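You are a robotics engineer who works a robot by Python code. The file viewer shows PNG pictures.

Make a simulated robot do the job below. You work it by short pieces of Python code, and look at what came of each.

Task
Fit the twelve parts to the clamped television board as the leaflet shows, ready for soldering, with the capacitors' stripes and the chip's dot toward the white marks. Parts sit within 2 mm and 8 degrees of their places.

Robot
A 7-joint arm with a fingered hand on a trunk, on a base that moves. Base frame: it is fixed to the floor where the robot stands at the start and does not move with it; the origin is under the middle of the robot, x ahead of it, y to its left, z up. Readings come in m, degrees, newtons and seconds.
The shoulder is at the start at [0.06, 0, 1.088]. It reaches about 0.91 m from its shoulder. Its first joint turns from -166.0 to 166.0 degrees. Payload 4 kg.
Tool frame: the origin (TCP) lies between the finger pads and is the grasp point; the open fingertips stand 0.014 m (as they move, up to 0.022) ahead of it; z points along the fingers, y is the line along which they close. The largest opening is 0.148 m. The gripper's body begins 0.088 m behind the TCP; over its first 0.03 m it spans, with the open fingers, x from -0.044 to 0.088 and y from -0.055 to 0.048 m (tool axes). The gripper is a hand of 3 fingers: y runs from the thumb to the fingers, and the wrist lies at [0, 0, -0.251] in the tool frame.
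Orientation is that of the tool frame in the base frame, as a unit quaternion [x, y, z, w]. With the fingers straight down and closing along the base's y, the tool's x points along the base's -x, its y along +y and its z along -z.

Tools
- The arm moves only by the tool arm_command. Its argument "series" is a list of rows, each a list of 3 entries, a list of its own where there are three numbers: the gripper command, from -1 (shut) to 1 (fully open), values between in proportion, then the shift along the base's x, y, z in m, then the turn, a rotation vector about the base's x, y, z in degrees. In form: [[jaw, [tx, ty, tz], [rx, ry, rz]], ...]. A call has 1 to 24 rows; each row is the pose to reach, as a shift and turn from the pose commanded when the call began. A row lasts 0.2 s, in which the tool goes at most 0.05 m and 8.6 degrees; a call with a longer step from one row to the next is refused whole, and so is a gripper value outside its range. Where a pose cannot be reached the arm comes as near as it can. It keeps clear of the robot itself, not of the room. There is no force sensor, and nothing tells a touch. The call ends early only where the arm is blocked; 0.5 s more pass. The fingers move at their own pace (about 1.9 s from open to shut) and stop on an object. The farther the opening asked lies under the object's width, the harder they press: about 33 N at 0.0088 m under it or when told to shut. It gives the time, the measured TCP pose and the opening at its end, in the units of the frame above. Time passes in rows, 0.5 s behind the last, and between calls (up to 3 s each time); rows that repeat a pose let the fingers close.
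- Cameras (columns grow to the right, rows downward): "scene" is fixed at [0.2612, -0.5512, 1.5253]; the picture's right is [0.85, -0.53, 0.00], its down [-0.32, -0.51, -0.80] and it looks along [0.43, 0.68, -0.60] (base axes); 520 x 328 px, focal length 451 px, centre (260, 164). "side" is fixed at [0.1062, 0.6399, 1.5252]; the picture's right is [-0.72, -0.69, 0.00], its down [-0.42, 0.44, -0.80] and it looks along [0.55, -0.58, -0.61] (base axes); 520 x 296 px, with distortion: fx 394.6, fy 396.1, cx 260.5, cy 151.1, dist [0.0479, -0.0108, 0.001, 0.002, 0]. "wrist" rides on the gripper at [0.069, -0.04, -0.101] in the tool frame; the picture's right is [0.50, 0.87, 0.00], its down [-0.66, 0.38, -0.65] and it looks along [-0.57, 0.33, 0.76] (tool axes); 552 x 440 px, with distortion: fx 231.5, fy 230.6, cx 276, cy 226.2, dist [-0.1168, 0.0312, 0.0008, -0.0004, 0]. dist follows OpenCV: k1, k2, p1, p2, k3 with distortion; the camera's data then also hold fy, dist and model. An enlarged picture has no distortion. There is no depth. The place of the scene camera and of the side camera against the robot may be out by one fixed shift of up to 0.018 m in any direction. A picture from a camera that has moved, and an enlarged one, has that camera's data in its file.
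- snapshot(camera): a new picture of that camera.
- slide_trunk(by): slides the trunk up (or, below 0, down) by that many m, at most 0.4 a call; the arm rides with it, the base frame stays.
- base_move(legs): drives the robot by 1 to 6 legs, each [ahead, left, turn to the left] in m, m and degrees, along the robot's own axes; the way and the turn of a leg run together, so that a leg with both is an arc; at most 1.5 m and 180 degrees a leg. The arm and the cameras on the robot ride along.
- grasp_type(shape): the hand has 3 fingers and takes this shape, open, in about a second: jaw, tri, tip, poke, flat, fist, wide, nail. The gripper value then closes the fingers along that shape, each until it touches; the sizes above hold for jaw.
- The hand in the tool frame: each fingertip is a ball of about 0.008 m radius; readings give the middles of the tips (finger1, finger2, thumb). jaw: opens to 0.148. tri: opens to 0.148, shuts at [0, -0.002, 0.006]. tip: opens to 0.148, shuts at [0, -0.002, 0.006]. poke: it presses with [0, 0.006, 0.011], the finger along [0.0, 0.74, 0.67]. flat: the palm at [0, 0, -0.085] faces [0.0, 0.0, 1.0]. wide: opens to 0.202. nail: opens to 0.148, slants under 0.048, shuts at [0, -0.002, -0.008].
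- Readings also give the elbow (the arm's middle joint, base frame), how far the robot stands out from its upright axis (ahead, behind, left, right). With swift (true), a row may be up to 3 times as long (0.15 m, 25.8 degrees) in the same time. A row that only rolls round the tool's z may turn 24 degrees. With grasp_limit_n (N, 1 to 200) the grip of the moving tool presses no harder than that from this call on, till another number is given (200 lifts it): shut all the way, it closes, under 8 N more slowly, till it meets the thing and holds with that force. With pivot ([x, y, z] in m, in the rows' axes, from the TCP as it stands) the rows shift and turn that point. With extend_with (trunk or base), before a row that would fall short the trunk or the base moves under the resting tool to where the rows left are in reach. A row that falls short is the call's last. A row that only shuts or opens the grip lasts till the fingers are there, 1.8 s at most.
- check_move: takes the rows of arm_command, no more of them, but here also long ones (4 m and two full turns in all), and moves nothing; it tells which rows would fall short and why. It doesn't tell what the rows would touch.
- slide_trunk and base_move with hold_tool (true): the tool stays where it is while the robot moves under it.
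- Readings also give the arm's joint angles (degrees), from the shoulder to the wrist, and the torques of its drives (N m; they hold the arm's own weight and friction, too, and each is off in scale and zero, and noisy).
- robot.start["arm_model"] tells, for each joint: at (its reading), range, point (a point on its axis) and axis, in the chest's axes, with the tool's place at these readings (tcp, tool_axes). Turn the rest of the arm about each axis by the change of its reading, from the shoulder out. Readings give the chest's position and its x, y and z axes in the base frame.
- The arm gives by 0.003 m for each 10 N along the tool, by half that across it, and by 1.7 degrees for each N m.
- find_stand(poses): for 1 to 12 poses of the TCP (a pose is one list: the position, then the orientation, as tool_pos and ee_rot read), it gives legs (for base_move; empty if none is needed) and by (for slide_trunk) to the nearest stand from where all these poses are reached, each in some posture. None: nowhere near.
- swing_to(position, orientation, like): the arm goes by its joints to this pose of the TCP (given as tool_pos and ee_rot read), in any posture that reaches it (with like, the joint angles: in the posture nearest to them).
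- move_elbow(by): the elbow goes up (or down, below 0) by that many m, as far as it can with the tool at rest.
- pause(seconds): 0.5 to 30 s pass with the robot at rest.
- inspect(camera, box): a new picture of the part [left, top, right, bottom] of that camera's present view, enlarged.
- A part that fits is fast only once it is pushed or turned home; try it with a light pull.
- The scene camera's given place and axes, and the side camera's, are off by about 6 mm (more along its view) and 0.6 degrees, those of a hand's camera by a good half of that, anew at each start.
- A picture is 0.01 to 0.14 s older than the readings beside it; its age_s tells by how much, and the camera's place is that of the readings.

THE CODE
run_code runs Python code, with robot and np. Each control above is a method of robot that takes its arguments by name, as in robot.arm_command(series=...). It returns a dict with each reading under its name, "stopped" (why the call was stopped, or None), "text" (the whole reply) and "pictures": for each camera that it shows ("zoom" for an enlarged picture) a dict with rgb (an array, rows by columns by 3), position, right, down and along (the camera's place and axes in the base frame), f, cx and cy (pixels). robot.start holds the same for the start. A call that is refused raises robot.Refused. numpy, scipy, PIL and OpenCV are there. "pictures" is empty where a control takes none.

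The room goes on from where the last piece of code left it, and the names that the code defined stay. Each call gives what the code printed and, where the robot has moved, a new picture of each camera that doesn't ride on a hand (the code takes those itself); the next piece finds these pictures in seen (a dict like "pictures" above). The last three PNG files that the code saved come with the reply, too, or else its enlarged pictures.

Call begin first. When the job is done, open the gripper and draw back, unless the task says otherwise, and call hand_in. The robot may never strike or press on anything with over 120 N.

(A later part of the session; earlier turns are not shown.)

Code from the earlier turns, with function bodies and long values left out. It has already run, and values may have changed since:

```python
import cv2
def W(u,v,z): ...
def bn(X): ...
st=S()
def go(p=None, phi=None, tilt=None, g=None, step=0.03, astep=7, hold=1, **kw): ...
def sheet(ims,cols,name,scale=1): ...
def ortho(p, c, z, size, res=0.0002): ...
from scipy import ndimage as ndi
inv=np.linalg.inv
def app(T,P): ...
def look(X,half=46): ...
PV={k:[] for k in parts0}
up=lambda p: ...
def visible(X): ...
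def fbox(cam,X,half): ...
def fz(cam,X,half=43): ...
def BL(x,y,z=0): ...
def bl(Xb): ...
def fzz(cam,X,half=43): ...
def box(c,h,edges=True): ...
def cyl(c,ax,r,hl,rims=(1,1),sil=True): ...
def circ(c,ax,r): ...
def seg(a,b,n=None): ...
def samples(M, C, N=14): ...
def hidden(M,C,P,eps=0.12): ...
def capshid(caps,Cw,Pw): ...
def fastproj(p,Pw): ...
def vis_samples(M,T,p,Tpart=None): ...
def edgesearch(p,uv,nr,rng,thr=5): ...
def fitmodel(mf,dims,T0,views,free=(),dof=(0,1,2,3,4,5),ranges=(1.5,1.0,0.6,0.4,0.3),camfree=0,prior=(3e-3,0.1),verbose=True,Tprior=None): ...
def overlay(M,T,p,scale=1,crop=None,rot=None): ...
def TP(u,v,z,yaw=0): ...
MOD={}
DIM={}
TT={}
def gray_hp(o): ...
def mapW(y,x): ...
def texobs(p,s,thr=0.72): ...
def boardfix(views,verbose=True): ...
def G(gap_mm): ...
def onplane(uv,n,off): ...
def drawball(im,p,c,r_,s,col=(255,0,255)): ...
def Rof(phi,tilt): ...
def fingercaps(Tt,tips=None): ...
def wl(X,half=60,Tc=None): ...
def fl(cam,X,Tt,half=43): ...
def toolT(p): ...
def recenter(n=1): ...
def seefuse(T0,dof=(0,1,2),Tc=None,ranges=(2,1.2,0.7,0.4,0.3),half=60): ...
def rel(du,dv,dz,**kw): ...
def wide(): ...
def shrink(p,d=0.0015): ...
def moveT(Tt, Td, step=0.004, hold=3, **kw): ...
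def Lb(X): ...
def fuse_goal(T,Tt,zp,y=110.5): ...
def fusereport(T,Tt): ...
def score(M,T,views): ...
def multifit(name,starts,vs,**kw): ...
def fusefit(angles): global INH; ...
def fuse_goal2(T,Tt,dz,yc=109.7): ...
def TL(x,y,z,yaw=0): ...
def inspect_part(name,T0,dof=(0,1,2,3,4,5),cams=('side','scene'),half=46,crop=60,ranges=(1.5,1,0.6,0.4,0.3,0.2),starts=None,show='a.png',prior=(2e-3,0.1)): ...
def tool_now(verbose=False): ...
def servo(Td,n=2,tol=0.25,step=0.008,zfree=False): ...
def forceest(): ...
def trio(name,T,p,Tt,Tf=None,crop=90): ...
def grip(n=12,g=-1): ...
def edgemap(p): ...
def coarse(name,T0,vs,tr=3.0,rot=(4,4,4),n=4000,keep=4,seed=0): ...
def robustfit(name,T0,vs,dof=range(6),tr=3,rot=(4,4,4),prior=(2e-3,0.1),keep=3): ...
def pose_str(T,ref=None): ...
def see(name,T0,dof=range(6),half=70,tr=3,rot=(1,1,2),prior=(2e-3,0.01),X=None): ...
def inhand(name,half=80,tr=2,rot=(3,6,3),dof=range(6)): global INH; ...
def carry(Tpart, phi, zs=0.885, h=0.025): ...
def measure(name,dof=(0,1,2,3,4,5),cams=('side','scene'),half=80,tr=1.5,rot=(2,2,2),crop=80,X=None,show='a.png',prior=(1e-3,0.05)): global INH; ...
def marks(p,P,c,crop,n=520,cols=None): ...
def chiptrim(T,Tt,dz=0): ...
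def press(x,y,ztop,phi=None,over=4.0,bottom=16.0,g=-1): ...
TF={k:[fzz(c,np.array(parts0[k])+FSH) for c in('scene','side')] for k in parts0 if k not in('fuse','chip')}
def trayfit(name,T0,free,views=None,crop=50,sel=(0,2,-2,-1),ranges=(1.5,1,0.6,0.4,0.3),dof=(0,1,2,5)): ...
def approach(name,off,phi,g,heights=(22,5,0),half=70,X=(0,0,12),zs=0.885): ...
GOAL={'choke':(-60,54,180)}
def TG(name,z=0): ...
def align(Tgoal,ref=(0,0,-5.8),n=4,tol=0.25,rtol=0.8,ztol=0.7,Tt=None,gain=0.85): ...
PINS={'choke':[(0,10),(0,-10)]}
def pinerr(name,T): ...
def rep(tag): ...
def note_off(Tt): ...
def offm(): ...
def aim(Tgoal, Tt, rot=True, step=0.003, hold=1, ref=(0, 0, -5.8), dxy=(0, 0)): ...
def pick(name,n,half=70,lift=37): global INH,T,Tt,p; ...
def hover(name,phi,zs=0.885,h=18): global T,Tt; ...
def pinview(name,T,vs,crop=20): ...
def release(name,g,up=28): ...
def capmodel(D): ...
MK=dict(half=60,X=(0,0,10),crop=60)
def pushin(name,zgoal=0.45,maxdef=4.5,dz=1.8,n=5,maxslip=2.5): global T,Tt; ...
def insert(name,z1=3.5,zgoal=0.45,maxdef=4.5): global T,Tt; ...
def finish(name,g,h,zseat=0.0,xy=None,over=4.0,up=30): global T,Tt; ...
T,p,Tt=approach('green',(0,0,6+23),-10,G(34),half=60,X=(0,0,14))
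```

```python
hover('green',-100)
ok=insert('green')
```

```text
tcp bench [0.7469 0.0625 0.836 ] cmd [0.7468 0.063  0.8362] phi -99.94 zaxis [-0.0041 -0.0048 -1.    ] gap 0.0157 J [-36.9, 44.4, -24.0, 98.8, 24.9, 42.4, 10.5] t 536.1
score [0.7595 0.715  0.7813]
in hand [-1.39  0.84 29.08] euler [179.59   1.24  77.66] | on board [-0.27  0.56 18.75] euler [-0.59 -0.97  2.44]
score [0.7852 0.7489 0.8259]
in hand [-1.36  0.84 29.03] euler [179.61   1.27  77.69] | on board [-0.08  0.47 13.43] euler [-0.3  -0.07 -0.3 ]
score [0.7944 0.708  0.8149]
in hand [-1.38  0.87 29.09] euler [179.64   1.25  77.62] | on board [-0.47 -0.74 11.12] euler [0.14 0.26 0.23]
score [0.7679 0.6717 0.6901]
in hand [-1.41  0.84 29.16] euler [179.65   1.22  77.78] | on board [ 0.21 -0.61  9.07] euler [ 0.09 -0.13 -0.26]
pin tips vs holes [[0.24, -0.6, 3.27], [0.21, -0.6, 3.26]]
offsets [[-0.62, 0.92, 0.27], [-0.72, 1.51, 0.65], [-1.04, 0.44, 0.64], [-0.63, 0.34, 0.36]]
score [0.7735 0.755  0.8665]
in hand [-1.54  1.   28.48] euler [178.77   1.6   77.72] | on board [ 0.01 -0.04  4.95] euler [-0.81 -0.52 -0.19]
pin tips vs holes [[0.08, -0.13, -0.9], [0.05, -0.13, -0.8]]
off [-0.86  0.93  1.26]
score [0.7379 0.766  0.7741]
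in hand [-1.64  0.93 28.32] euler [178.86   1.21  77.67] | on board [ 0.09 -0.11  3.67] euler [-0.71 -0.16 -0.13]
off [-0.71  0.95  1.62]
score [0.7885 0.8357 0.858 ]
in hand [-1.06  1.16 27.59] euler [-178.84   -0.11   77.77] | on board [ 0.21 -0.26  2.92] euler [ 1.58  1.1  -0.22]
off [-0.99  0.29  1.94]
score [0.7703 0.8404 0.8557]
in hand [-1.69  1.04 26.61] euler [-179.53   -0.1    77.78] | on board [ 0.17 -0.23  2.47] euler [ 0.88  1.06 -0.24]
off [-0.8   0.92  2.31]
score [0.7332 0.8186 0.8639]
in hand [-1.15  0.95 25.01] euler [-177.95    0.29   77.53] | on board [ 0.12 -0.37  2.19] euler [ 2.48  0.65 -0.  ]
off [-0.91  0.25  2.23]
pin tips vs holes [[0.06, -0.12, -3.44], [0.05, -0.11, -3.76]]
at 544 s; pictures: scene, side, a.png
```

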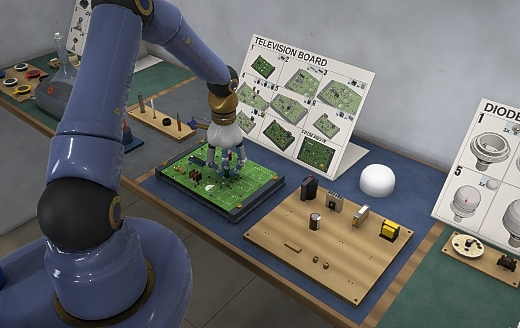

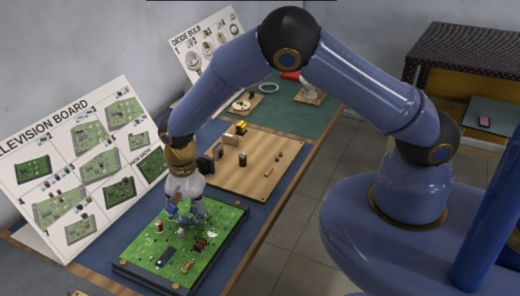

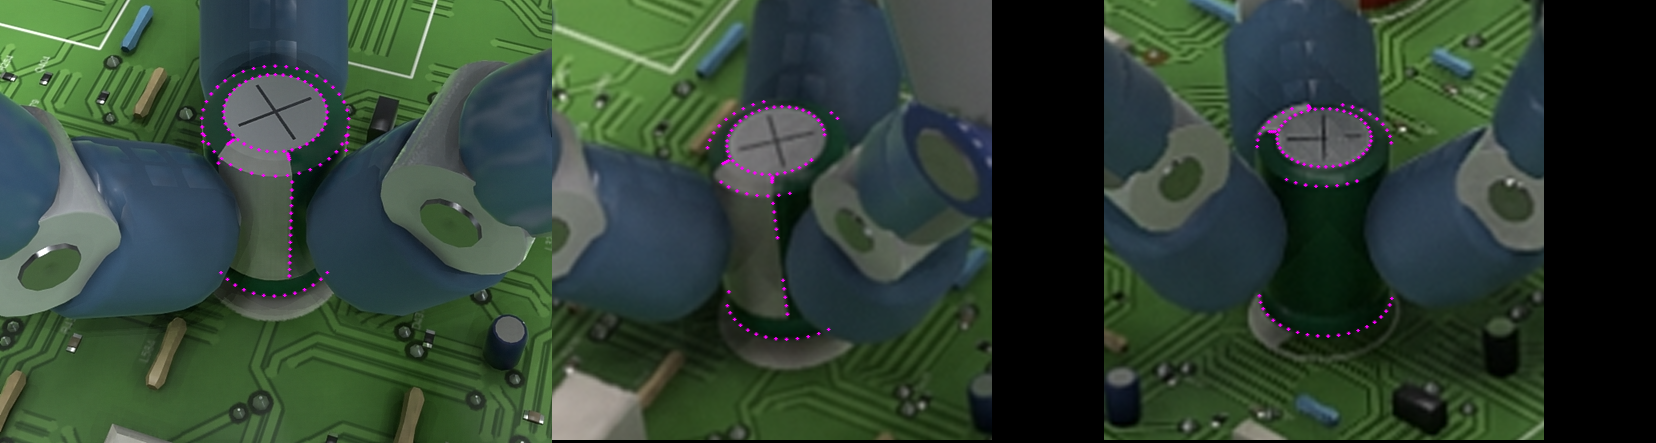

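```python
finish('green',G(25),28.15)
```

```text
pressed: tool [ 0.7   0.78 44.13] wanted z 40.55 tips [6.4 5.  6. ]
boardfix n 293 err 0.028 tool shift mm [ 0.9  -0.37 -0.1 ] rot [-0.05 -0.05  0.04]
score [0.7086 0.8213 0.769 ]
green on board [ 0.12 -0.68 -0.1 ] euler [ 0.01 -0.02 -0.4 ]
at 556 s; pictures: scene, side, a.png
```

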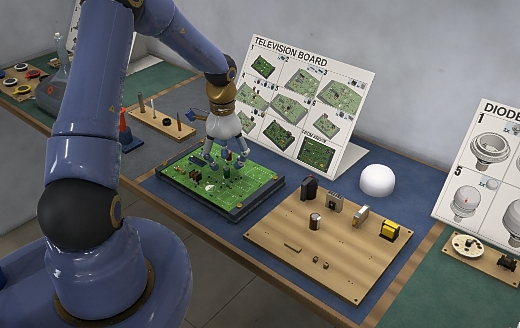

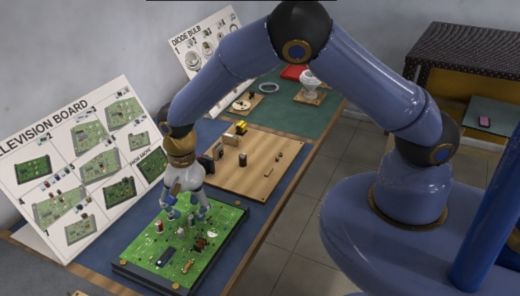

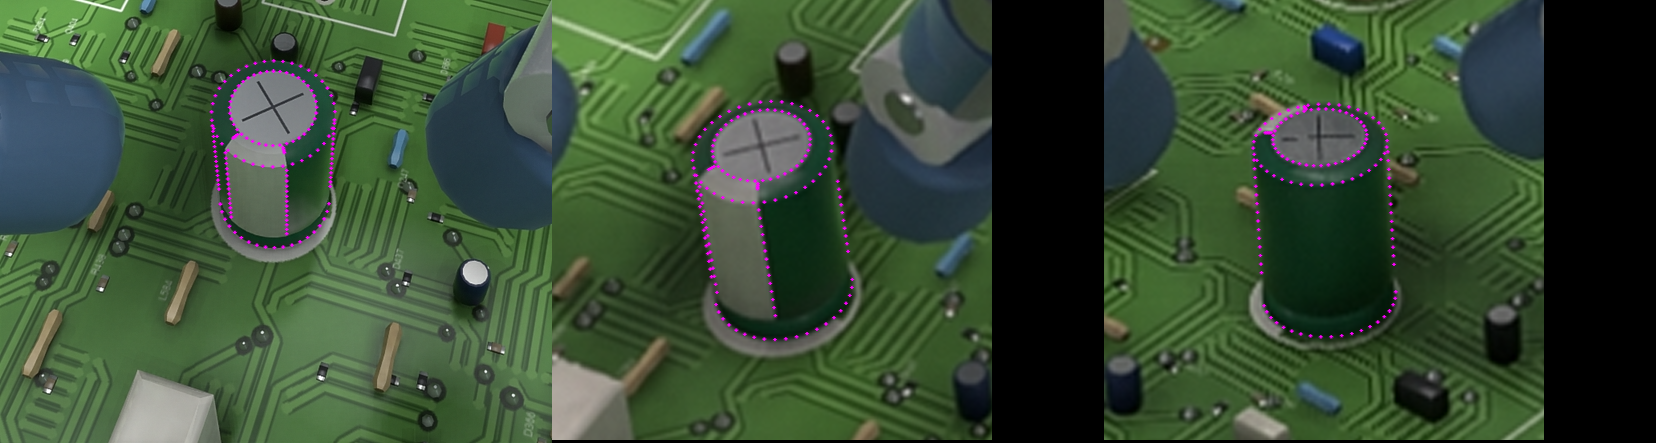

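```python
MK=dict(half=70,X=(0,0,15),crop=70)
T,p,Tt=approach('brown',(0,0,6+29),-280,G(41),half=70,X=(0,0,18))
if np.abs((inv(Tt)@T)[:2,3]).max()<0.0015: pick('brown',7,half=70)
```

```text
score [0.7573]
brown world [ 751.63 -213.29  773.94] euler [   0.     0.  -179.9] | in tool [ 0.48 -0.09 56.06]
score [0.8185]
brown world [ 751.93 -213.47  773.98] euler [   0.     0.  -179.9] | in tool [ 0.14 -0.6  40.19]
score [0.8255]
brown world [ 751.89 -212.95  773.44] euler [   0.     0.  -179.9] | in tool [-0.24  0.69 35.99]
[-0.24  0.69 35.99] euler [-179.93    0.17   79.9 ]
gap 0.0208 [ 16.6   8.9   6.3 -16.4   8.7   5.2   0.8 -16.4   5.7]
score [0.8192]
in hand [-0.32  1.67 35.33] euler [179.71   0.5   80.17] tips [ 16.6   8.9   6.3 -16.4   8.7   5.2   0.8 -16.4   5.7]
score [0.8405]
in hand [ 0.49  2.34 35.19] euler [-179.33    1.65   78.06] tips [ 15.6   9.5   4.6 -15.8  10.4   5.    0.8 -16.4   5.7]
at 574 s; pictures: scene, side, a.png
```

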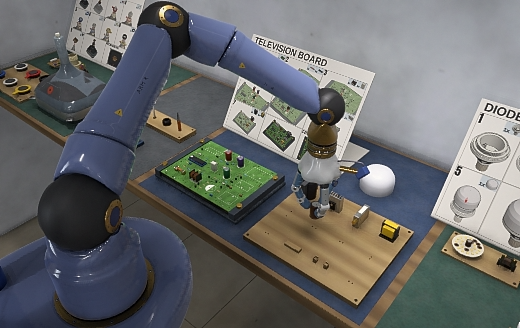

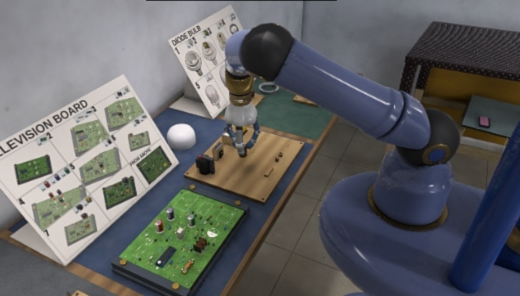

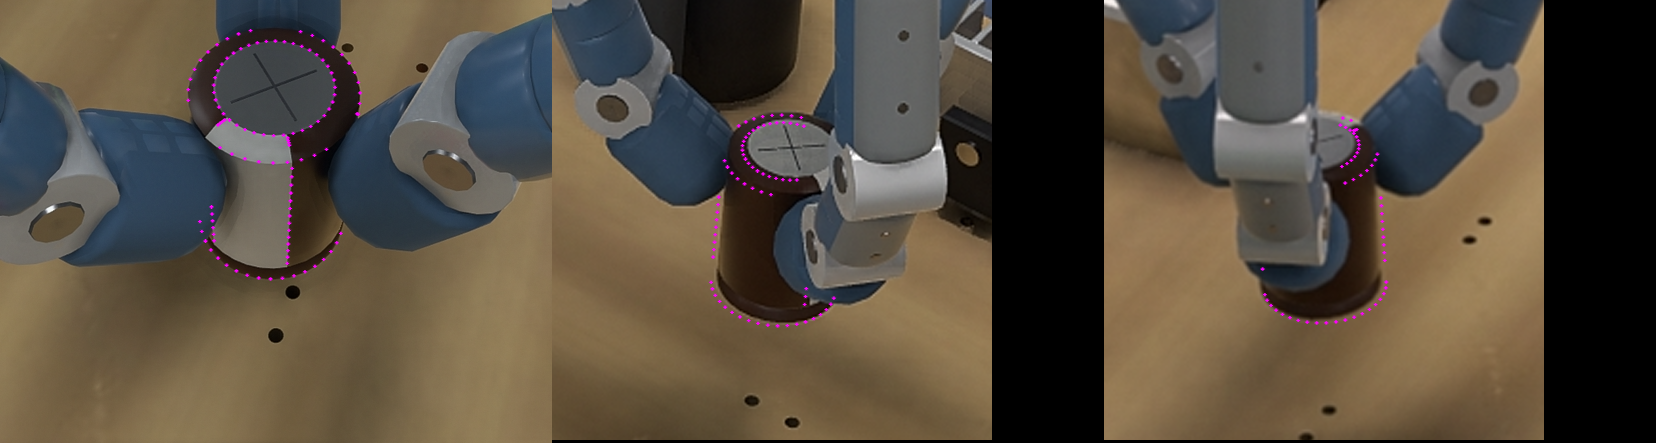

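```python
hover('brown',-100,zs=0.895)
ok=insert('brown')
```

```text
tcp bench [0.685  0.0626 0.8421] cmd [0.6855 0.0622 0.8419] phi -100.26 zaxis [ 0.0038 -0.0024 -1.    ] gap 0.0213 J [-42.1, 36.9, -24.8, 112.8, 25.3, 35.5, 11.4] t 582.7
score [0.785  0.7599 0.8669]
in hand [ 0.66  1.41 35.35] euler [-179.24   -0.01   79.32] | on board [-60.24   2.08  18.28] euler [ 0.61 -0.13  0.36]
score [0.768  0.8189 0.8765]
in hand [ 0.71  1.42 35.25] euler [-179.21    0.     79.39] | on board [-60.12   0.05  12.7 ] euler [-0.08  0.03  0.31]
score [0.7509 0.7464 0.8889]
in hand [ 0.68  1.35 35.24] euler [-179.31   -0.04   79.38] | on board [-60.22  -0.2   10.51] euler [-0.2   0.05 -0.18]
score [0.7778 0.7779 0.8392]
in hand [ 0.6   1.39 35.33] euler [-179.24   -0.07   79.43] | on board [-60.13  -0.17   9.19] euler [-0.12  0.06 -0.26]
pin tips vs holes [[-0.11, -0.18, 3.38], [-0.16, -0.18, 3.4]]
offsets [[-0.45, 1.37, 0.39], [-0.57, 1.42, -0.01], [-0.65, 1.27, -0.32], [-0.69, 1.39, -0.0]]
score [0.7719 0.7503 0.8558]
in hand [ 0.57  1.51 35.04] euler [-179.4    -0.08   79.41] | on board [-59.89  -0.2    4.86] euler [-0.04  0.19  0.05]
pin tips vs holes [[0.08, -0.2, -0.94], [0.09, -0.2, -0.93]]
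off [-0.53  1.05  1.09]
score [0.778  0.804  0.8388]
in hand [ 0.3   1.49 34.61] euler [179.54   0.13  79.44] | on board [-59.97  -0.07   4.13] euler [-1.06 -0.03  0.02]
off [-0.55  1.4   1.72]
score [0.7601 0.8402 0.8277]
in hand [ 0.38  1.66 34.39] euler [179.76   0.74  79.45] | on board [-60.    -0.34   2.57] euler [-0.83 -0.67  0.01]
off [-0.78  1.08  1.74]
score [0.7863 0.8527 0.8595]
in hand [ 0.6   1.54 34.08] euler [179.84   0.37  79.48] | on board [-59.94  -0.46   0.85] euler [-0.75 -0.31  0.01]
off [-0.65  0.72  1.51]
score [0.8054 0.804  0.8047]
in hand [ 0.42  1.45 33.76] euler [179.86  -0.03  79.52] | on board [-59.9  -0.5   0.1] euler [-0.75  0.08 -0.04]
off [-0.5   0.85  2.24]
pin tips vs holes [[0.09, -0.57, -5.77], [0.08, -0.57, -5.64]]
at 590 s; pictures: scene, side, a.png
```

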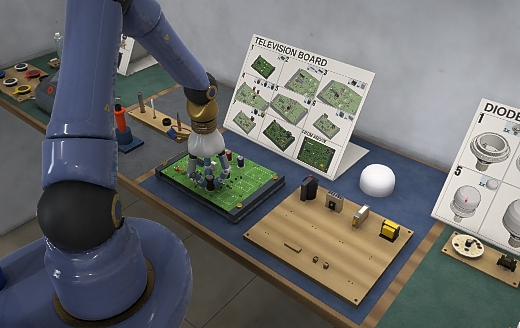

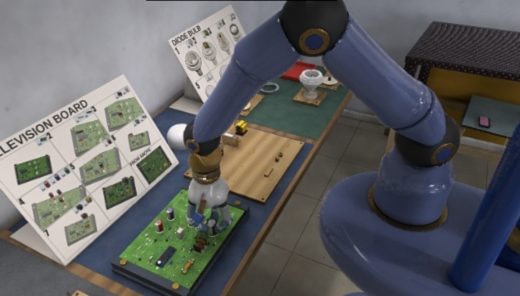

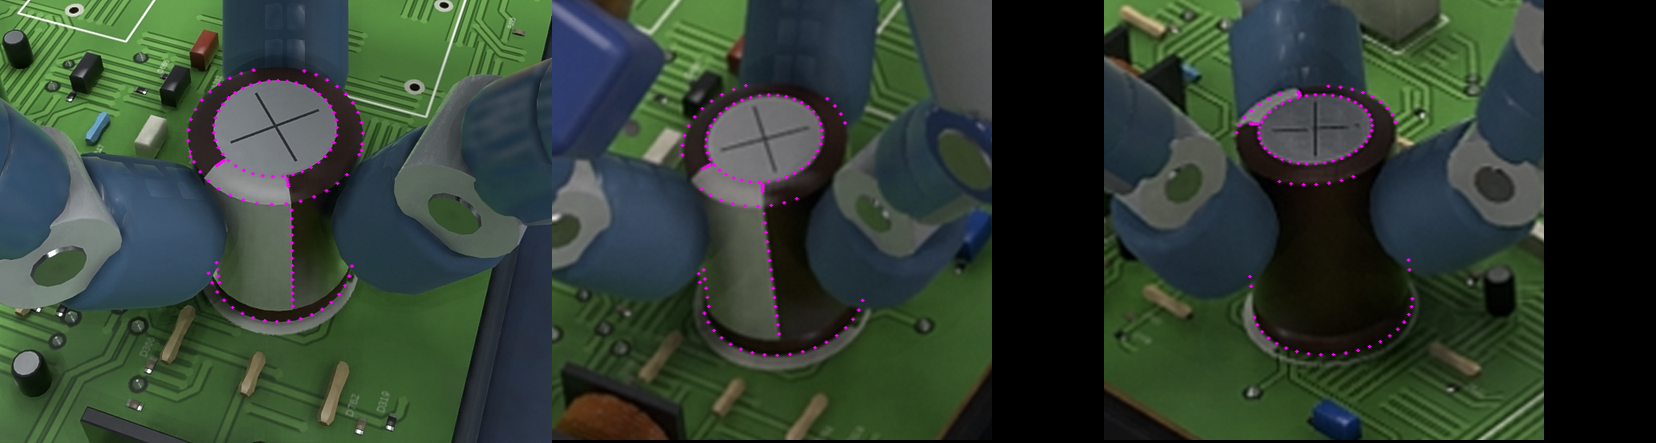

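```python
finish('brown',G(33),36.05)
go(np.r_[st.p[:2],0.92],step=0.02,hold=0)
def sinkmodel(D):
    w,l,h=D['w'],D['l'],D['h']; z0=0.5
    M=[box((0,0,(h+z0)/2),(w/2,l/2,(h-z0)/2),False)]
    x0,x1=-w/2,w/2
    for s in(-1,1):
        M+=[seg((x0,s*l/2,z0+1),(x0,s*l/2,h-1)),seg((x1,s*l/2,z0+1),(x1,s*l/2,h-1)),seg((x0,s*l/2,h),(x1,s*l/2,h)),seg((x0,s*l/2,z0),(x1,s*l/2,z0))]
    M+=[seg((x0,-l/2,h),(x0,l/2,h)),seg((x0,-l/2,z0),(x0,l/2,z0))]
    M+=[box((x0-D['tt']/2,0,(D['t0']+D['t1'])/2),(D['tt']/2,D['tw']/2,(D['t1']-D['t0'])/2),'sil')]
    return M
MOD['sink']=sinkmodel; DIM['sink']=dict(w=16,l=40,h=44,tt=4.5,tw=16,t0=7,t1=28)
MOD['tuner']=lambda D:[box((0,0,(D['h']+D['z0'])/2),(D['w']/2,D['l']/2,(D['h']-D['z0'])/2),'sil'),cyl((0,D['l']/2+D['cl']/2,D['cz']),1,D['cr'],D['cl']/2,(0,1),True)]+[seg(a+(D['h']+.3,),b+(D['h']+.3,),(0,0,1)) for a,b in [((D['lw'],D['la']),(D['lw'],D['lb'])),((-D['lw'],D['la']),(-D['lw'],D['lb'])),((-D['lw'],D['la']),(D['lw'],D['la'])),((-D['lw'],D['lb']),(D['lw'],D['lb']))]]
DIM['tuner']=dict(w=14,l=52,h=34.5,z0=0.8,cl=12,cz=24,cr=4.7,lw=4.3,la=10,lb=-18)
MOD['yellow']=lambda D:[box((0,0,(0.5+D['b'])/2),(D['w']/2,D['l']/2,(D['b']-0.5)/2),'sil'),box((0,0,(D['b']+D['h'])/2),(D['cw']/2,D['cl']/2,(D['h']-D['b'])/2),'sil'),box((0,0,(D['y0']+D['y1'])/2),(D['yw']/2,D['yl']/2,(D['y1']-D['y0'])/2),'sil'),circ((D['dx'],D['dy'],D['y1']+0.3),2,D['dr'])]+[seg((-D['cw']/2+.5,s*D['tl'],D['h']+.3),(D['cw']/2-.5,s*D['tl'],D['h']+.3),(0,0,1)) for s in(-1,1)]
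DIM['yellow']=dict(w=30,l=36,b=4.5,h=37.5,cw=13,cl=38,y0=9,y1=32.5,yw=27,yl=26,dx=-9.6,dy=8,dr=2.5,tl=15)
MOD['fly']=lambda D:[cyl((0,0,(D['z0']+D['h'])/2),2,D['r'],(D['h']-D['z0'])/2,('sil','sil'),True),box((0,(D['c0']+D['c1'])/2,(D['cz']+D['ch'])/2),(D['cw']/2,(D['c1']-D['c0'])/2,(D['ch']-D['cz'])/2),'sil'),box((0,(D['c1']+D['c2'])/2,D['ch']-4),(D['cw']/2,(D['c1']-D['c2'])/2,4),'sil'),cyl((D['kx'],D['ky'],D['kz']-3),2,D['kr'],3,(0,1),True),box((0,-D['by'],D['bz']),(10,4,14),False)]
DIM['fly']=dict(z0=1,h=47,r=18,c0=20,c1=30,c2=-4.5,cz=2,ch=56.5,cw=12,kx=5.5,ky=-9,kz=58.5,kr=2.8,by=20,bz=27)
TT['sink']=TP(836.7,-213.25,772.6,0); TT['tuner']=TP(836.7,-287.25,772.6,90); TT['yellow']=TP(836.7,-361.3,772.6,180); TT['fly']=TP(836.7,-139.3,772.6,90)
TF.update({k:[fzz(c,app(TT[k],np.array([0,0,0.02]))) for c in('scene','side')] for k in('sink','tuner','yellow','fly')})
sheet([overlay(MOD[k](DIM[k]),TT[k],q,crop=(85,380)) for k in('sink','tuner','yellow','fly') for q in (PV[k][1],PV[k][{'sink':4,'tuner':4}.get(k,2)],TF[k][0],TF[k][1])],4,'b.png')
```

```text
pressed: tool [-59.34  -1.15  51.62] wanted z 48.449999999999996 tips [5.3 4.  5.2]
boardfix n 291 err 0.033 tool shift mm [ 0.88  0.22 -0.63] rot [0.1  0.08 0.12]
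score [0.7906 0.7478 0.75  ]
brown on board [-59.83  -0.6   -0.05] euler [-0.23 -0.14  0.03]
at 604 s; pictures: scene, side, a.png, b.png
```

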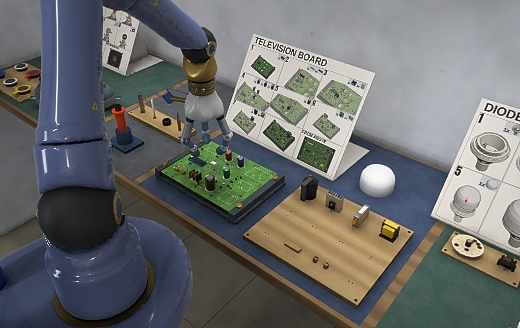

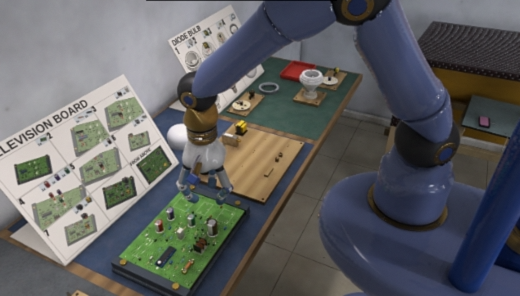

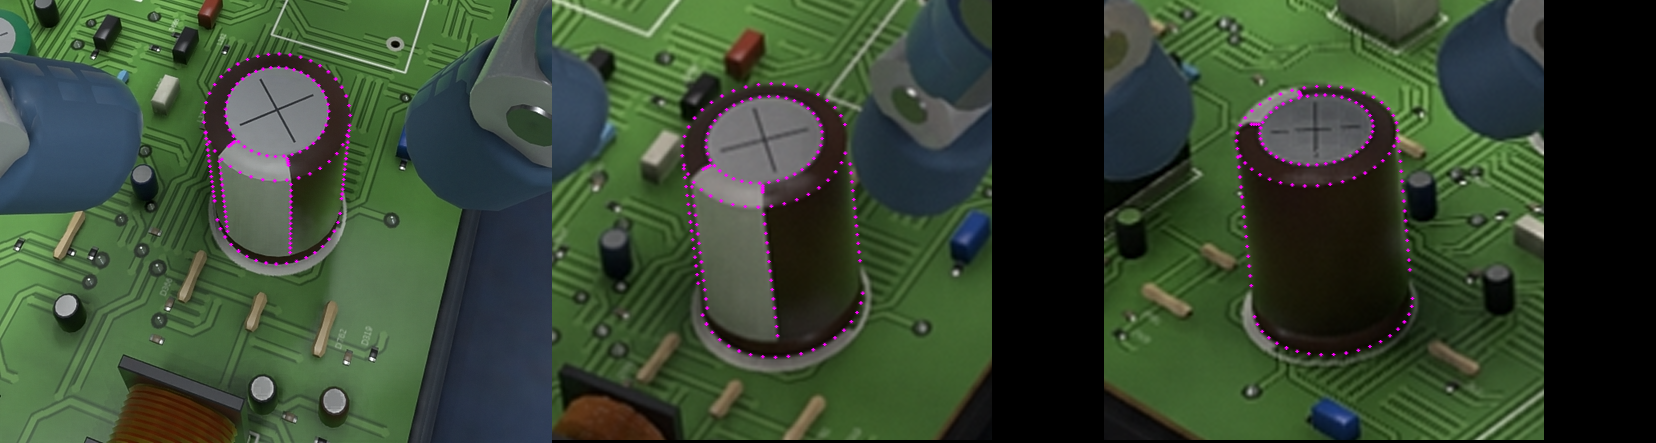

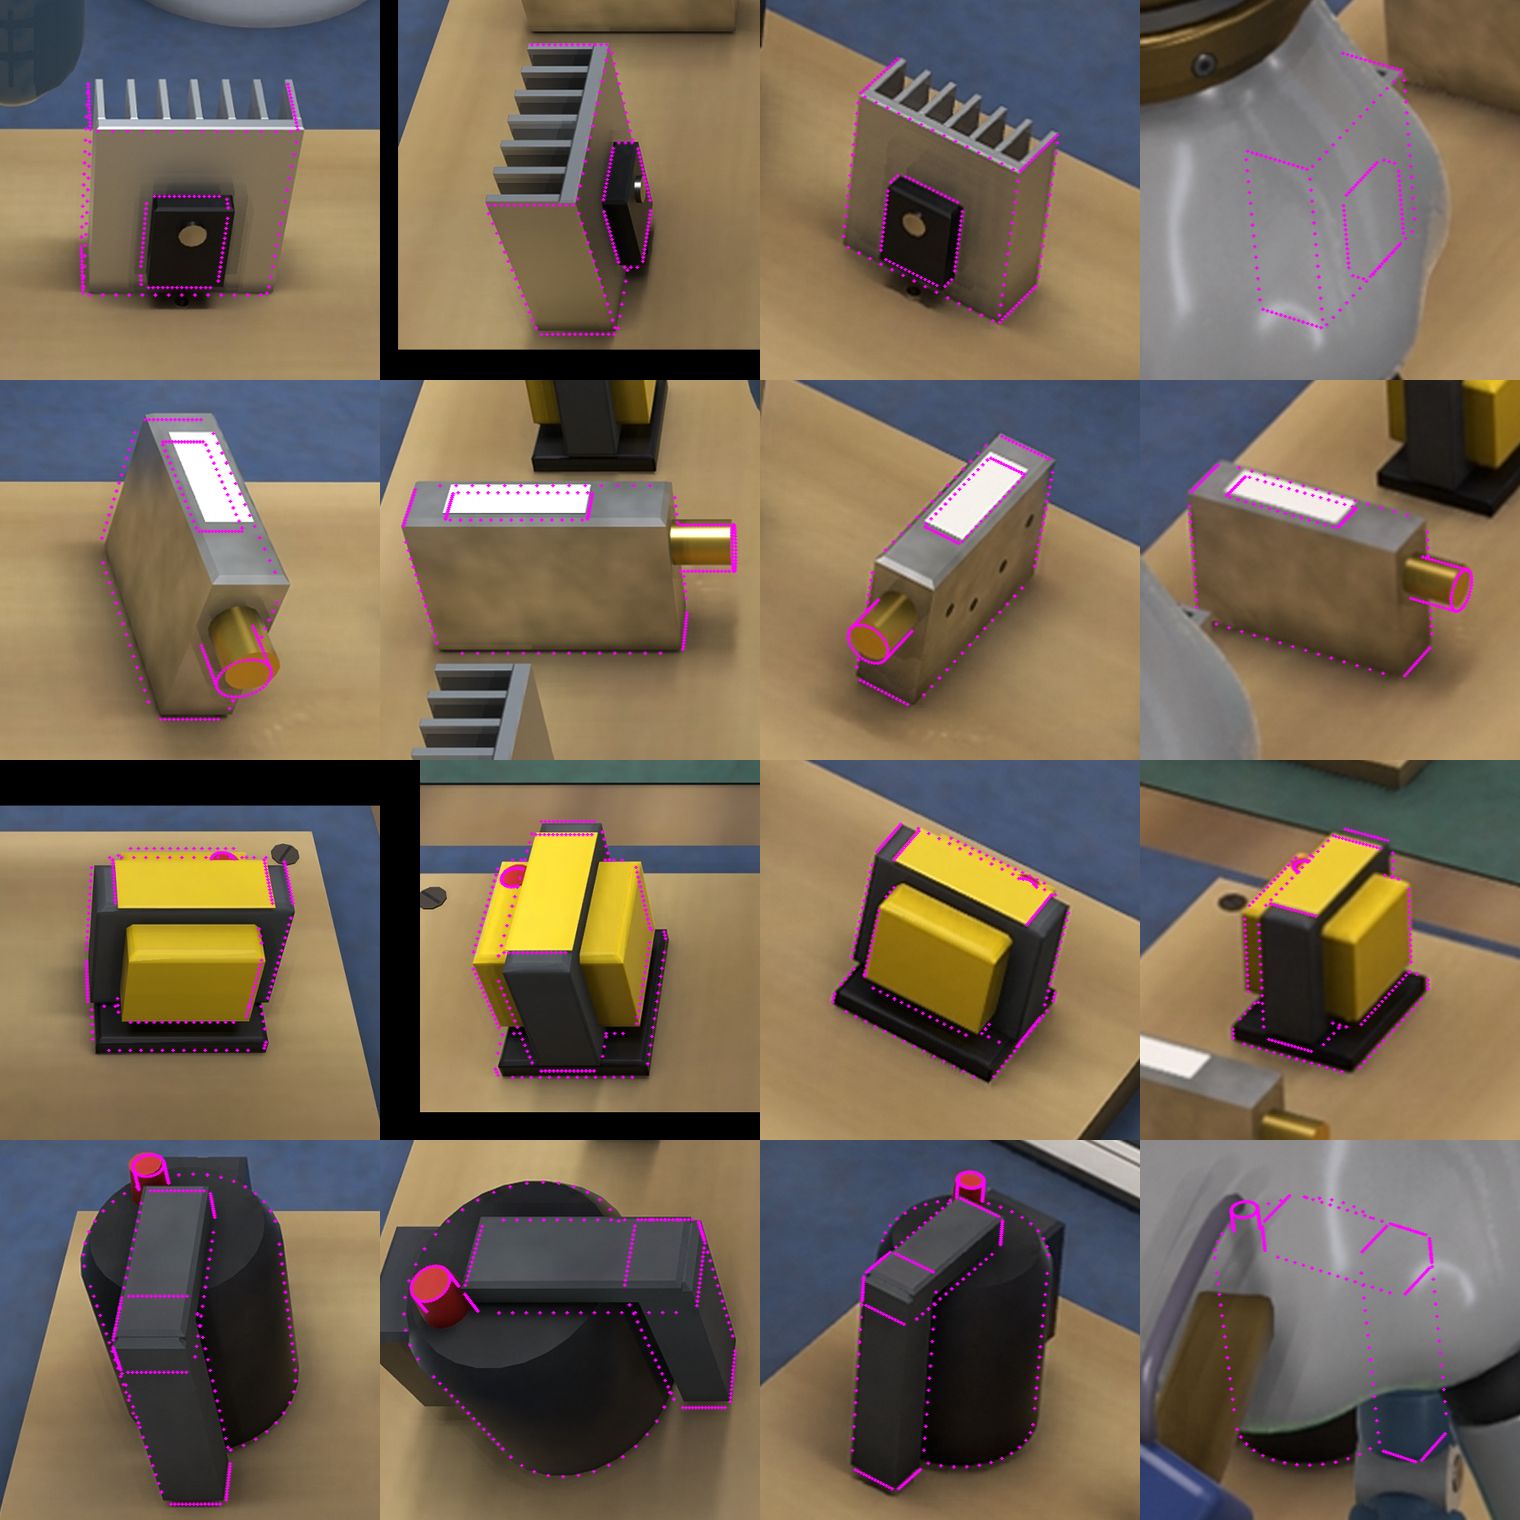

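```python
for (u,v,z,phi,names) in [(0.80,-0.10,0.90,-90,['fly','sink']),(0.86,-0.13,0.905,-180,['fly']),(0.80,-0.17,0.90,0,['fly','sink']),(0.80,-0.33,0.88,0,['tuner']),(0.82,-0.33,0.88,-90,['yellow'])]:
    go(W(u,v,z),phi=phi,g=1,hold=3)
    for k in names:
        p=look(app(TT[k],np.array([0,0,0.025])),75 if k=='fly' else 62); p['caps']=fingercaps(p['toolT'])[:9]; PV[k].append(p)
go(W(0.64,-0.40,0.93),phi=-90,hold=2)
TF.update({k:[fzz(c,app(TT[k],np.array([0,0,0.02]))) for c in('scene','side')] for k in('sink','tuner','yellow','fly')})
ims=trayfit('sink',TT['sink'],('w','l','h','tt','tw','t0','t1'),crop=75,sel=(1,-3,-2,-1),dof=(0,1,5))
DIM['tuner'].update(h=35.3,cz=25,cr=4.3)
ims+=trayfit('tuner',TT['tuner'],('w','l','h','z0','cl','cz','cr','lw','la','lb'),crop=80,sel=(1,-3,-2,-1),dof=(0,1,5))
sheet(ims,4,'a.png')
sheet([up(p) for p in PV['fly'][-3:]],3,'b.png')
```

```text
fit n [163, 162, 155, 89, 155, 86, 155, 68, 131, 157] med 0.55 pos [ 836.78 -213.24  772.6 ] rot [ 0.    0.   -0.02] sig [0.05 0.04 0.98] {'w': np.float64(15.94), 'l': np.float64(39.73), 'h': np.float64(43.85), 'tt': np.float64(4.92), 'tw': np.float64(15.94), 't0': np.float64(6.74), 't1': np.float64(27.66)}
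fit n [196, 184, 171, 134, 162, 120, 164, 101, 182] med 0.58 pos [ 836.56 -287.37  772.6 ] rot [ 0.  0. 90.] sig [0.05 0.08 0.54] {'w': np.float64(13.8), 'l': np.float64(51.35), 'h': np.float64(35.86), 'z0': np.float64(0.27), 'cl': np.float64(11.93), 'cz': np.float64(25.03), 'cr': np.float64(4.59), 'lw': np.float64(4.52), 'la': np.float64(9.61), 'lb': np.float64(-18.46)}
at 623 s; pictures: scene, side, a.png, b.png
```

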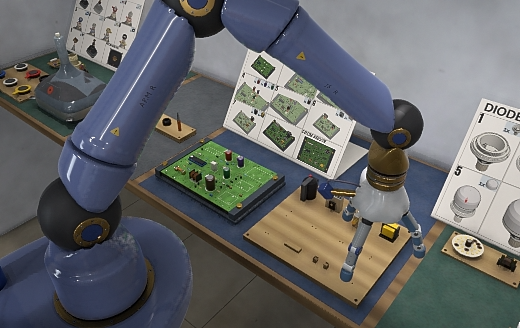

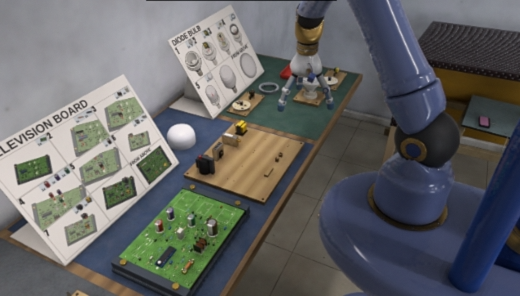

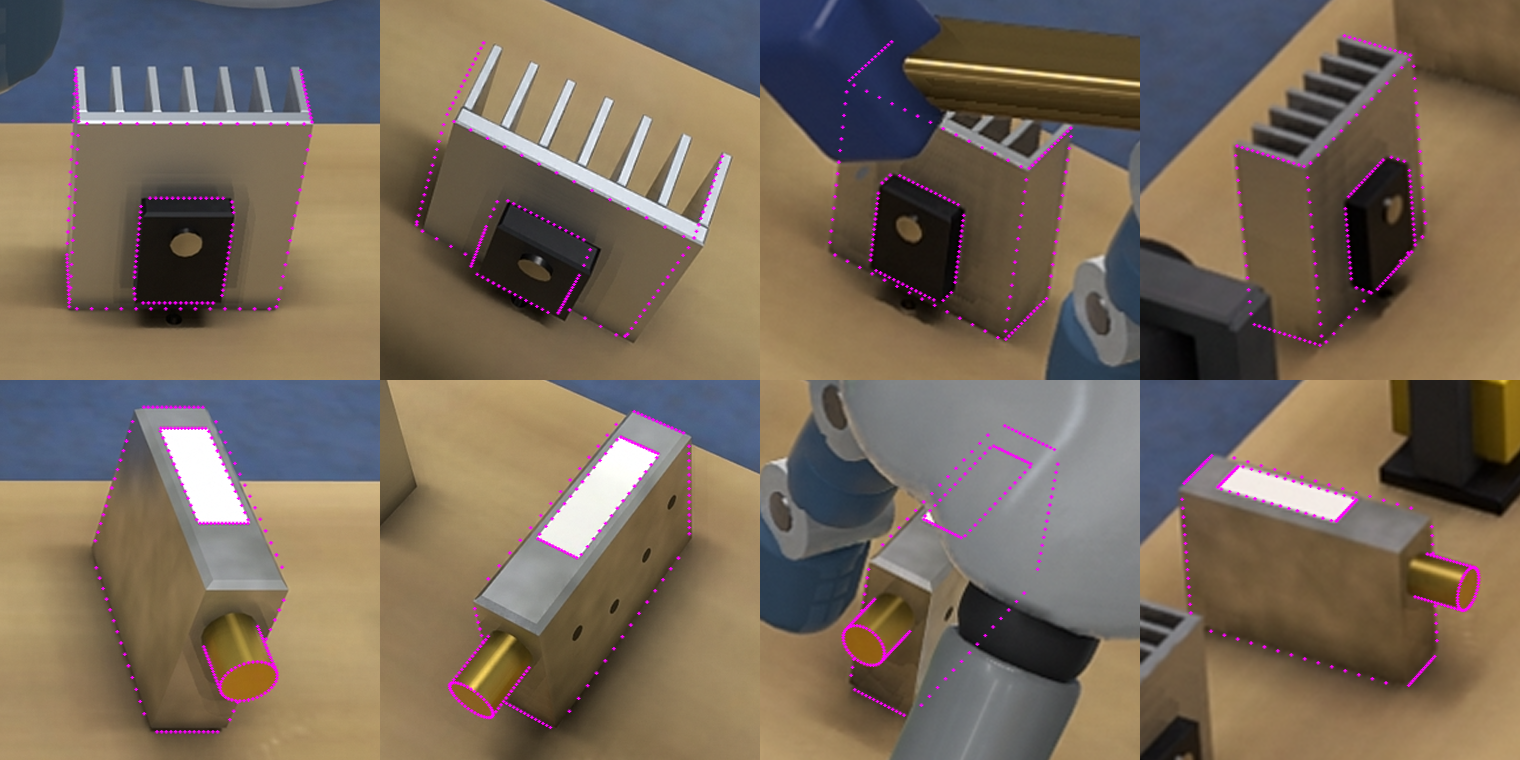

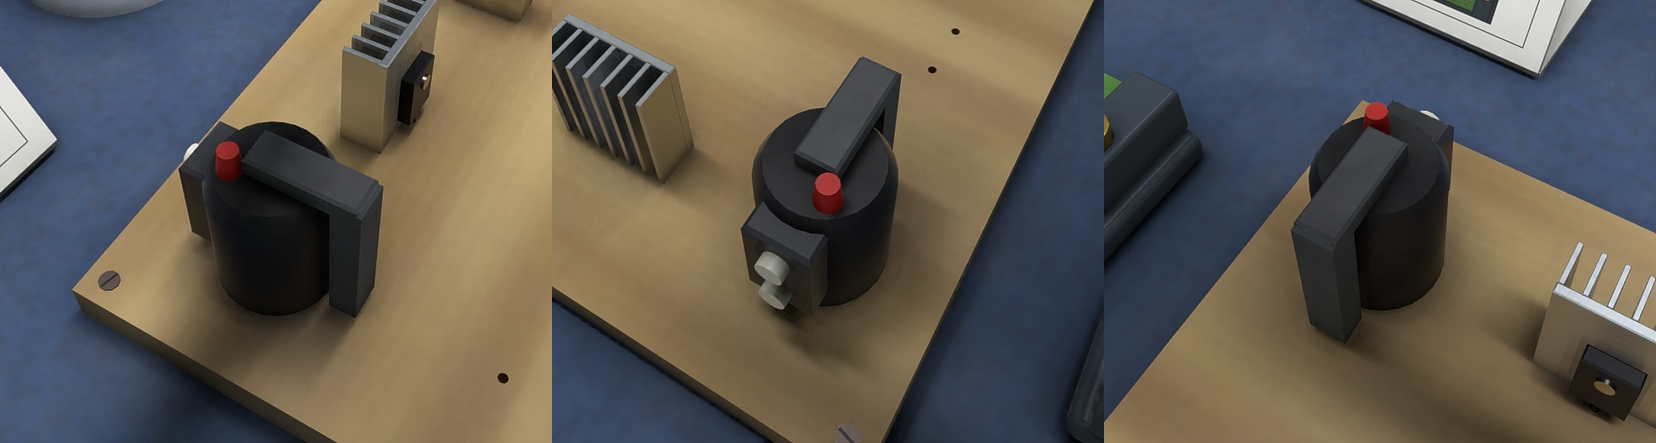

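```python
DIM['sink']=dict(w=16,l=39.9,h=43.95,tt=4.95,tw=16,t0=6.8,t1=27.75)
def sinkmodel(D):
    w,l,h=D['w'],D['l'],D['h']; z0=0.5; x0,x1=-w/2,w/2
    M=[box((0,0,(h+z0)/2),(w/2,l/2,(h-z0)/2),False)]
    for s in(-1,1):
        M+=[seg((x0,s*l/2,z0+1),(x0,s*l/2,h-1)),seg((x1,s*l/2,z0+1),(x1,s*l/2,h-1)),seg((x0,s*l/2,h),(x1,s*l/2,h)),seg((x0,s*l/2,z0),(x1,s*l/2,z0))]
    M+=[seg((x0,-l/2,h),(x0,l/2,h)),seg((x0,-l/2,z0),(x0,l/2,z0))]
    M+=[box((x0-D['tt']/2,0,(D['t0']+D['t1'])/2),(D['tt']/2,D['tw']/2,(D['t1']-D['t0'])/2),'sil')]
    return M
MK=dict(half=90,X=(0,0,20),crop=90)
T,p,Tt=approach('sink',(0,-5.5,6+38.3),-90,G(43),half=90,X=(0,0,24),zs=0.89)
```

```text
score [0.6012]
sink world [ 837.32 -213.03  771.6 ] euler [ 0.    0.   -0.02] | in tool [-1.48 -4.93 66.93]
score [0.5773]
sink world [ 836.58 -213.61  772.77] euler [ 0.    0.   -0.02] | in tool [ 0.09 -5.34 49.1 ]
score [0.5842]
sink world [ 836.85 -214.61  771.7 ] euler [ 0.    0.   -0.02] | in tool [ 0.51 -5.62 44.45]
at 630 s; pictures: scene, side, a.png
```

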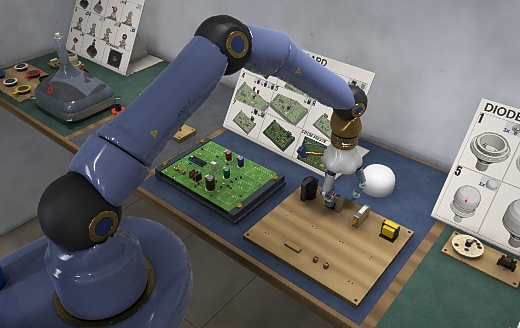

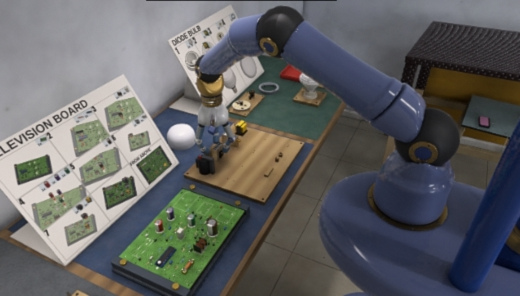

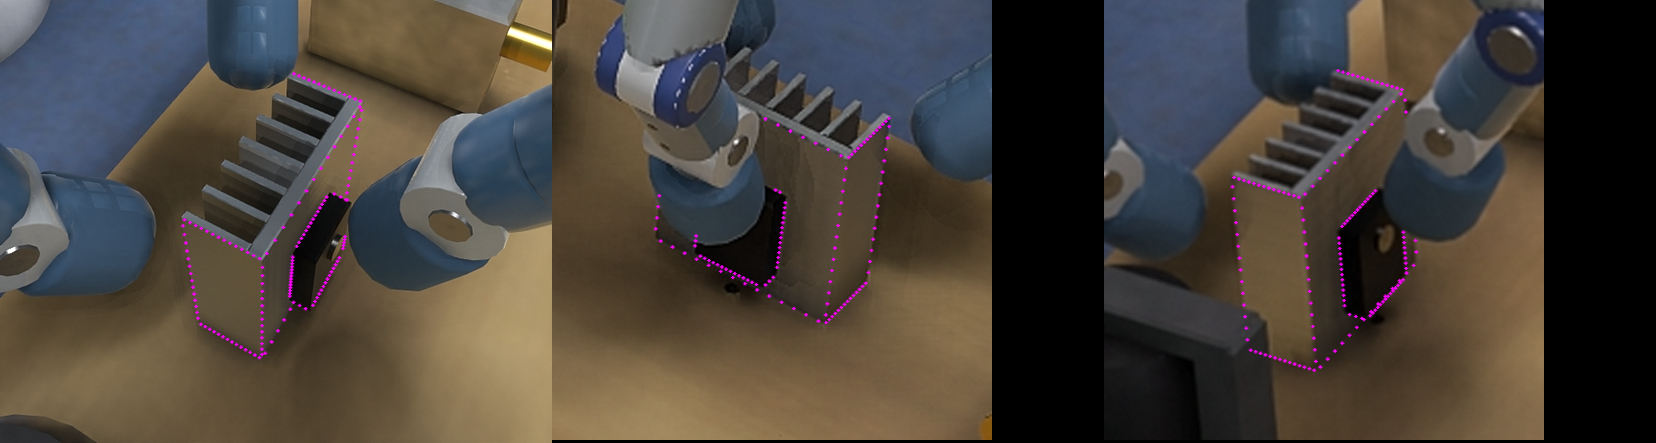

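```python
pick('sink',6,half=90,lift=45)
def trayholes(name,zt=772.6,size=0.06):
    c=bn(TT[name][:3,3]); ims=[]; 
    for cam in('scene','side'):
        q=fzz(cam,TT[name][:3,3]); o=ortho(q,c[:2],zt*1e-3,(size,size),0.00015); ims.append(o)
        g=o.astype('f4').mean(2); d=cv2.GaussianBlur(g,(0,0),4)/(cv2.GaussianBlur(g,(0,0),20)+1); lab,n=ndi.label(d<0.68); out=[]
        for i in range(1,n+1):
            a=(lab==i).sum()
            if 60<a<420:
                y,x=ndi.center_of_mass((0.8-d)*(lab==i)); X=W(c[0]-(y-(o.shape[0]-1)/2)*0.00015,c[1]-(x-(o.shape[1]-1)/2)*0.00015,zt*1e-3); out.append((app(inv(TT[name]),X)[:2]*1000).round(2).tolist())
        print(cam,out)
    sheet(ims,2,'b.png')
trayholes('sink')
```

```text
[ 0.51 -5.62 44.45] euler [179.91   0.31  89.91]
gap 0.0195 [  9.1   7.6   3.8  -7.5   6.6   4.1   0.2 -21.    6.7]
score [0.7014]
in hand [-0.06 -4.79 43.65] euler [179.14   2.75  89.99] tips [  9.1   7.6   3.8  -7.5   6.6   4.1   0.2 -21.    6.7]
score [0.6105]
in hand [ 0.17 -4.37 43.65] euler [179.49   4.02  89.89] tips [  9.1   7.6   3.8  -7.5   6.6   4.1  -0.7 -20.2   7. ]
scene [[2.19, 16.05], [2.2, -15.97], [-10.27, 0.04]]
side [[8.61, 13.98], [2.32, -16.13], [2.28, 15.76], [-2.09, 29.41], [-10.14, -0.21]]
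at 636 s; pictures: scene, side, a.png, b.png
```

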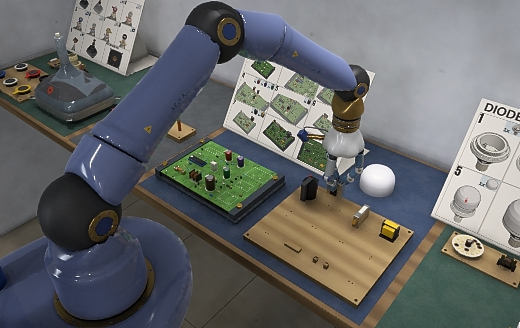

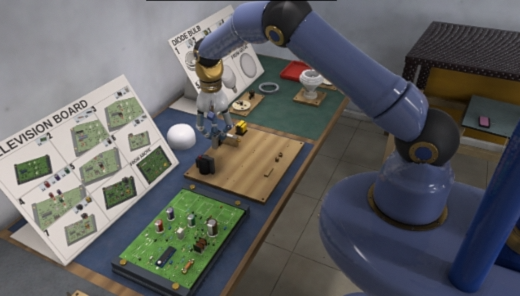

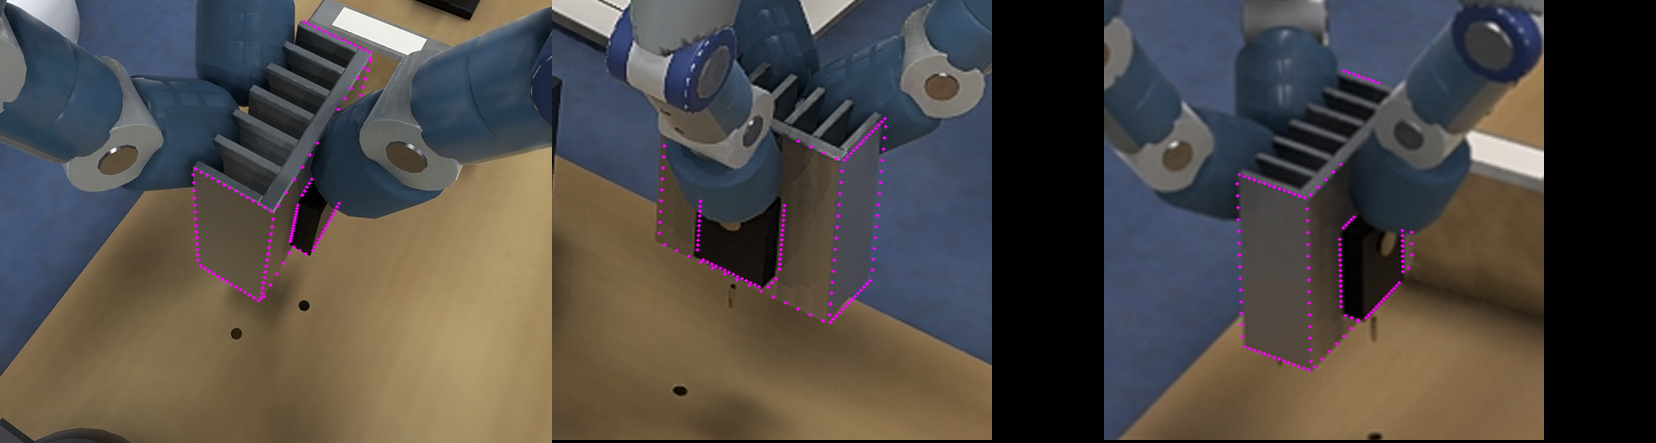

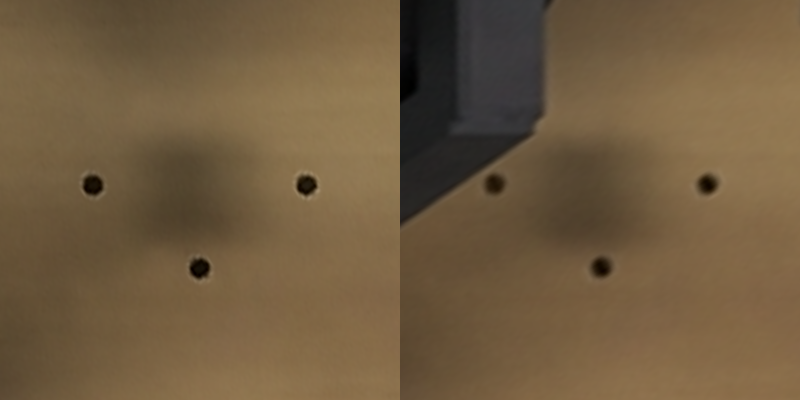

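```python
GOAL['sink']=(2,-60,0); PINS['sink']=[(2,16),(2,-16),(-10.5,0)]
hover('sink',-90,zs=0.905)
```

```text
tcp bench [0.7553 0.0022 0.8505] cmd [0.7564 0.0012 0.8499] phi -90.14 zaxis [-0.004   0.0021 -1.    ] gap 0.0197 J [-29.7, 41.7, -23.9, 100.9, 23.7, 42.6, -6.1] t 641.8
score [0.7379 0.8523 0.8312]
in hand [ 0.56 -4.34 43.3 ] euler [179.38   4.3   89.53] | on board [  3.64 -57.98  18.03] euler [-0.54 -4.09  0.35]
score [0.7526 0.8191 0.792 ]
in hand [ 0.5  -4.25 43.18] euler [178.98   4.47  89.38] | on board [  3.35 -60.65  13.18] euler [-0.53 -0.51  0.44]
score [0.8363 0.8815 0.6988]
in hand [ 0.49 -4.2  43.31] euler [179.44   4.44  89.47] | on board [  2.99 -59.92  10.76] euler [ 0.7   0.13 -0.21]
score [0.7362 0.7461 0.7361]
in hand [ 0.51 -4.3  43.18] euler [179.41   4.41  89.58] | on board [  1.5  -60.02   9.43] euler [-0.06  0.22 -0.24]
pin tips vs holes [[-0.45, -0.03, 3.61], [-0.58, -0.03, 3.64], [-0.52, 0.02, 3.67]]
offsets [[-1.29, 1.95, 0.09], [-0.29, 1.5, 0.2], [0.24, 1.62, 0.01], [-0.71, 1.65, 0.07]]
at 644 s; pictures: scene, side, a.png
```

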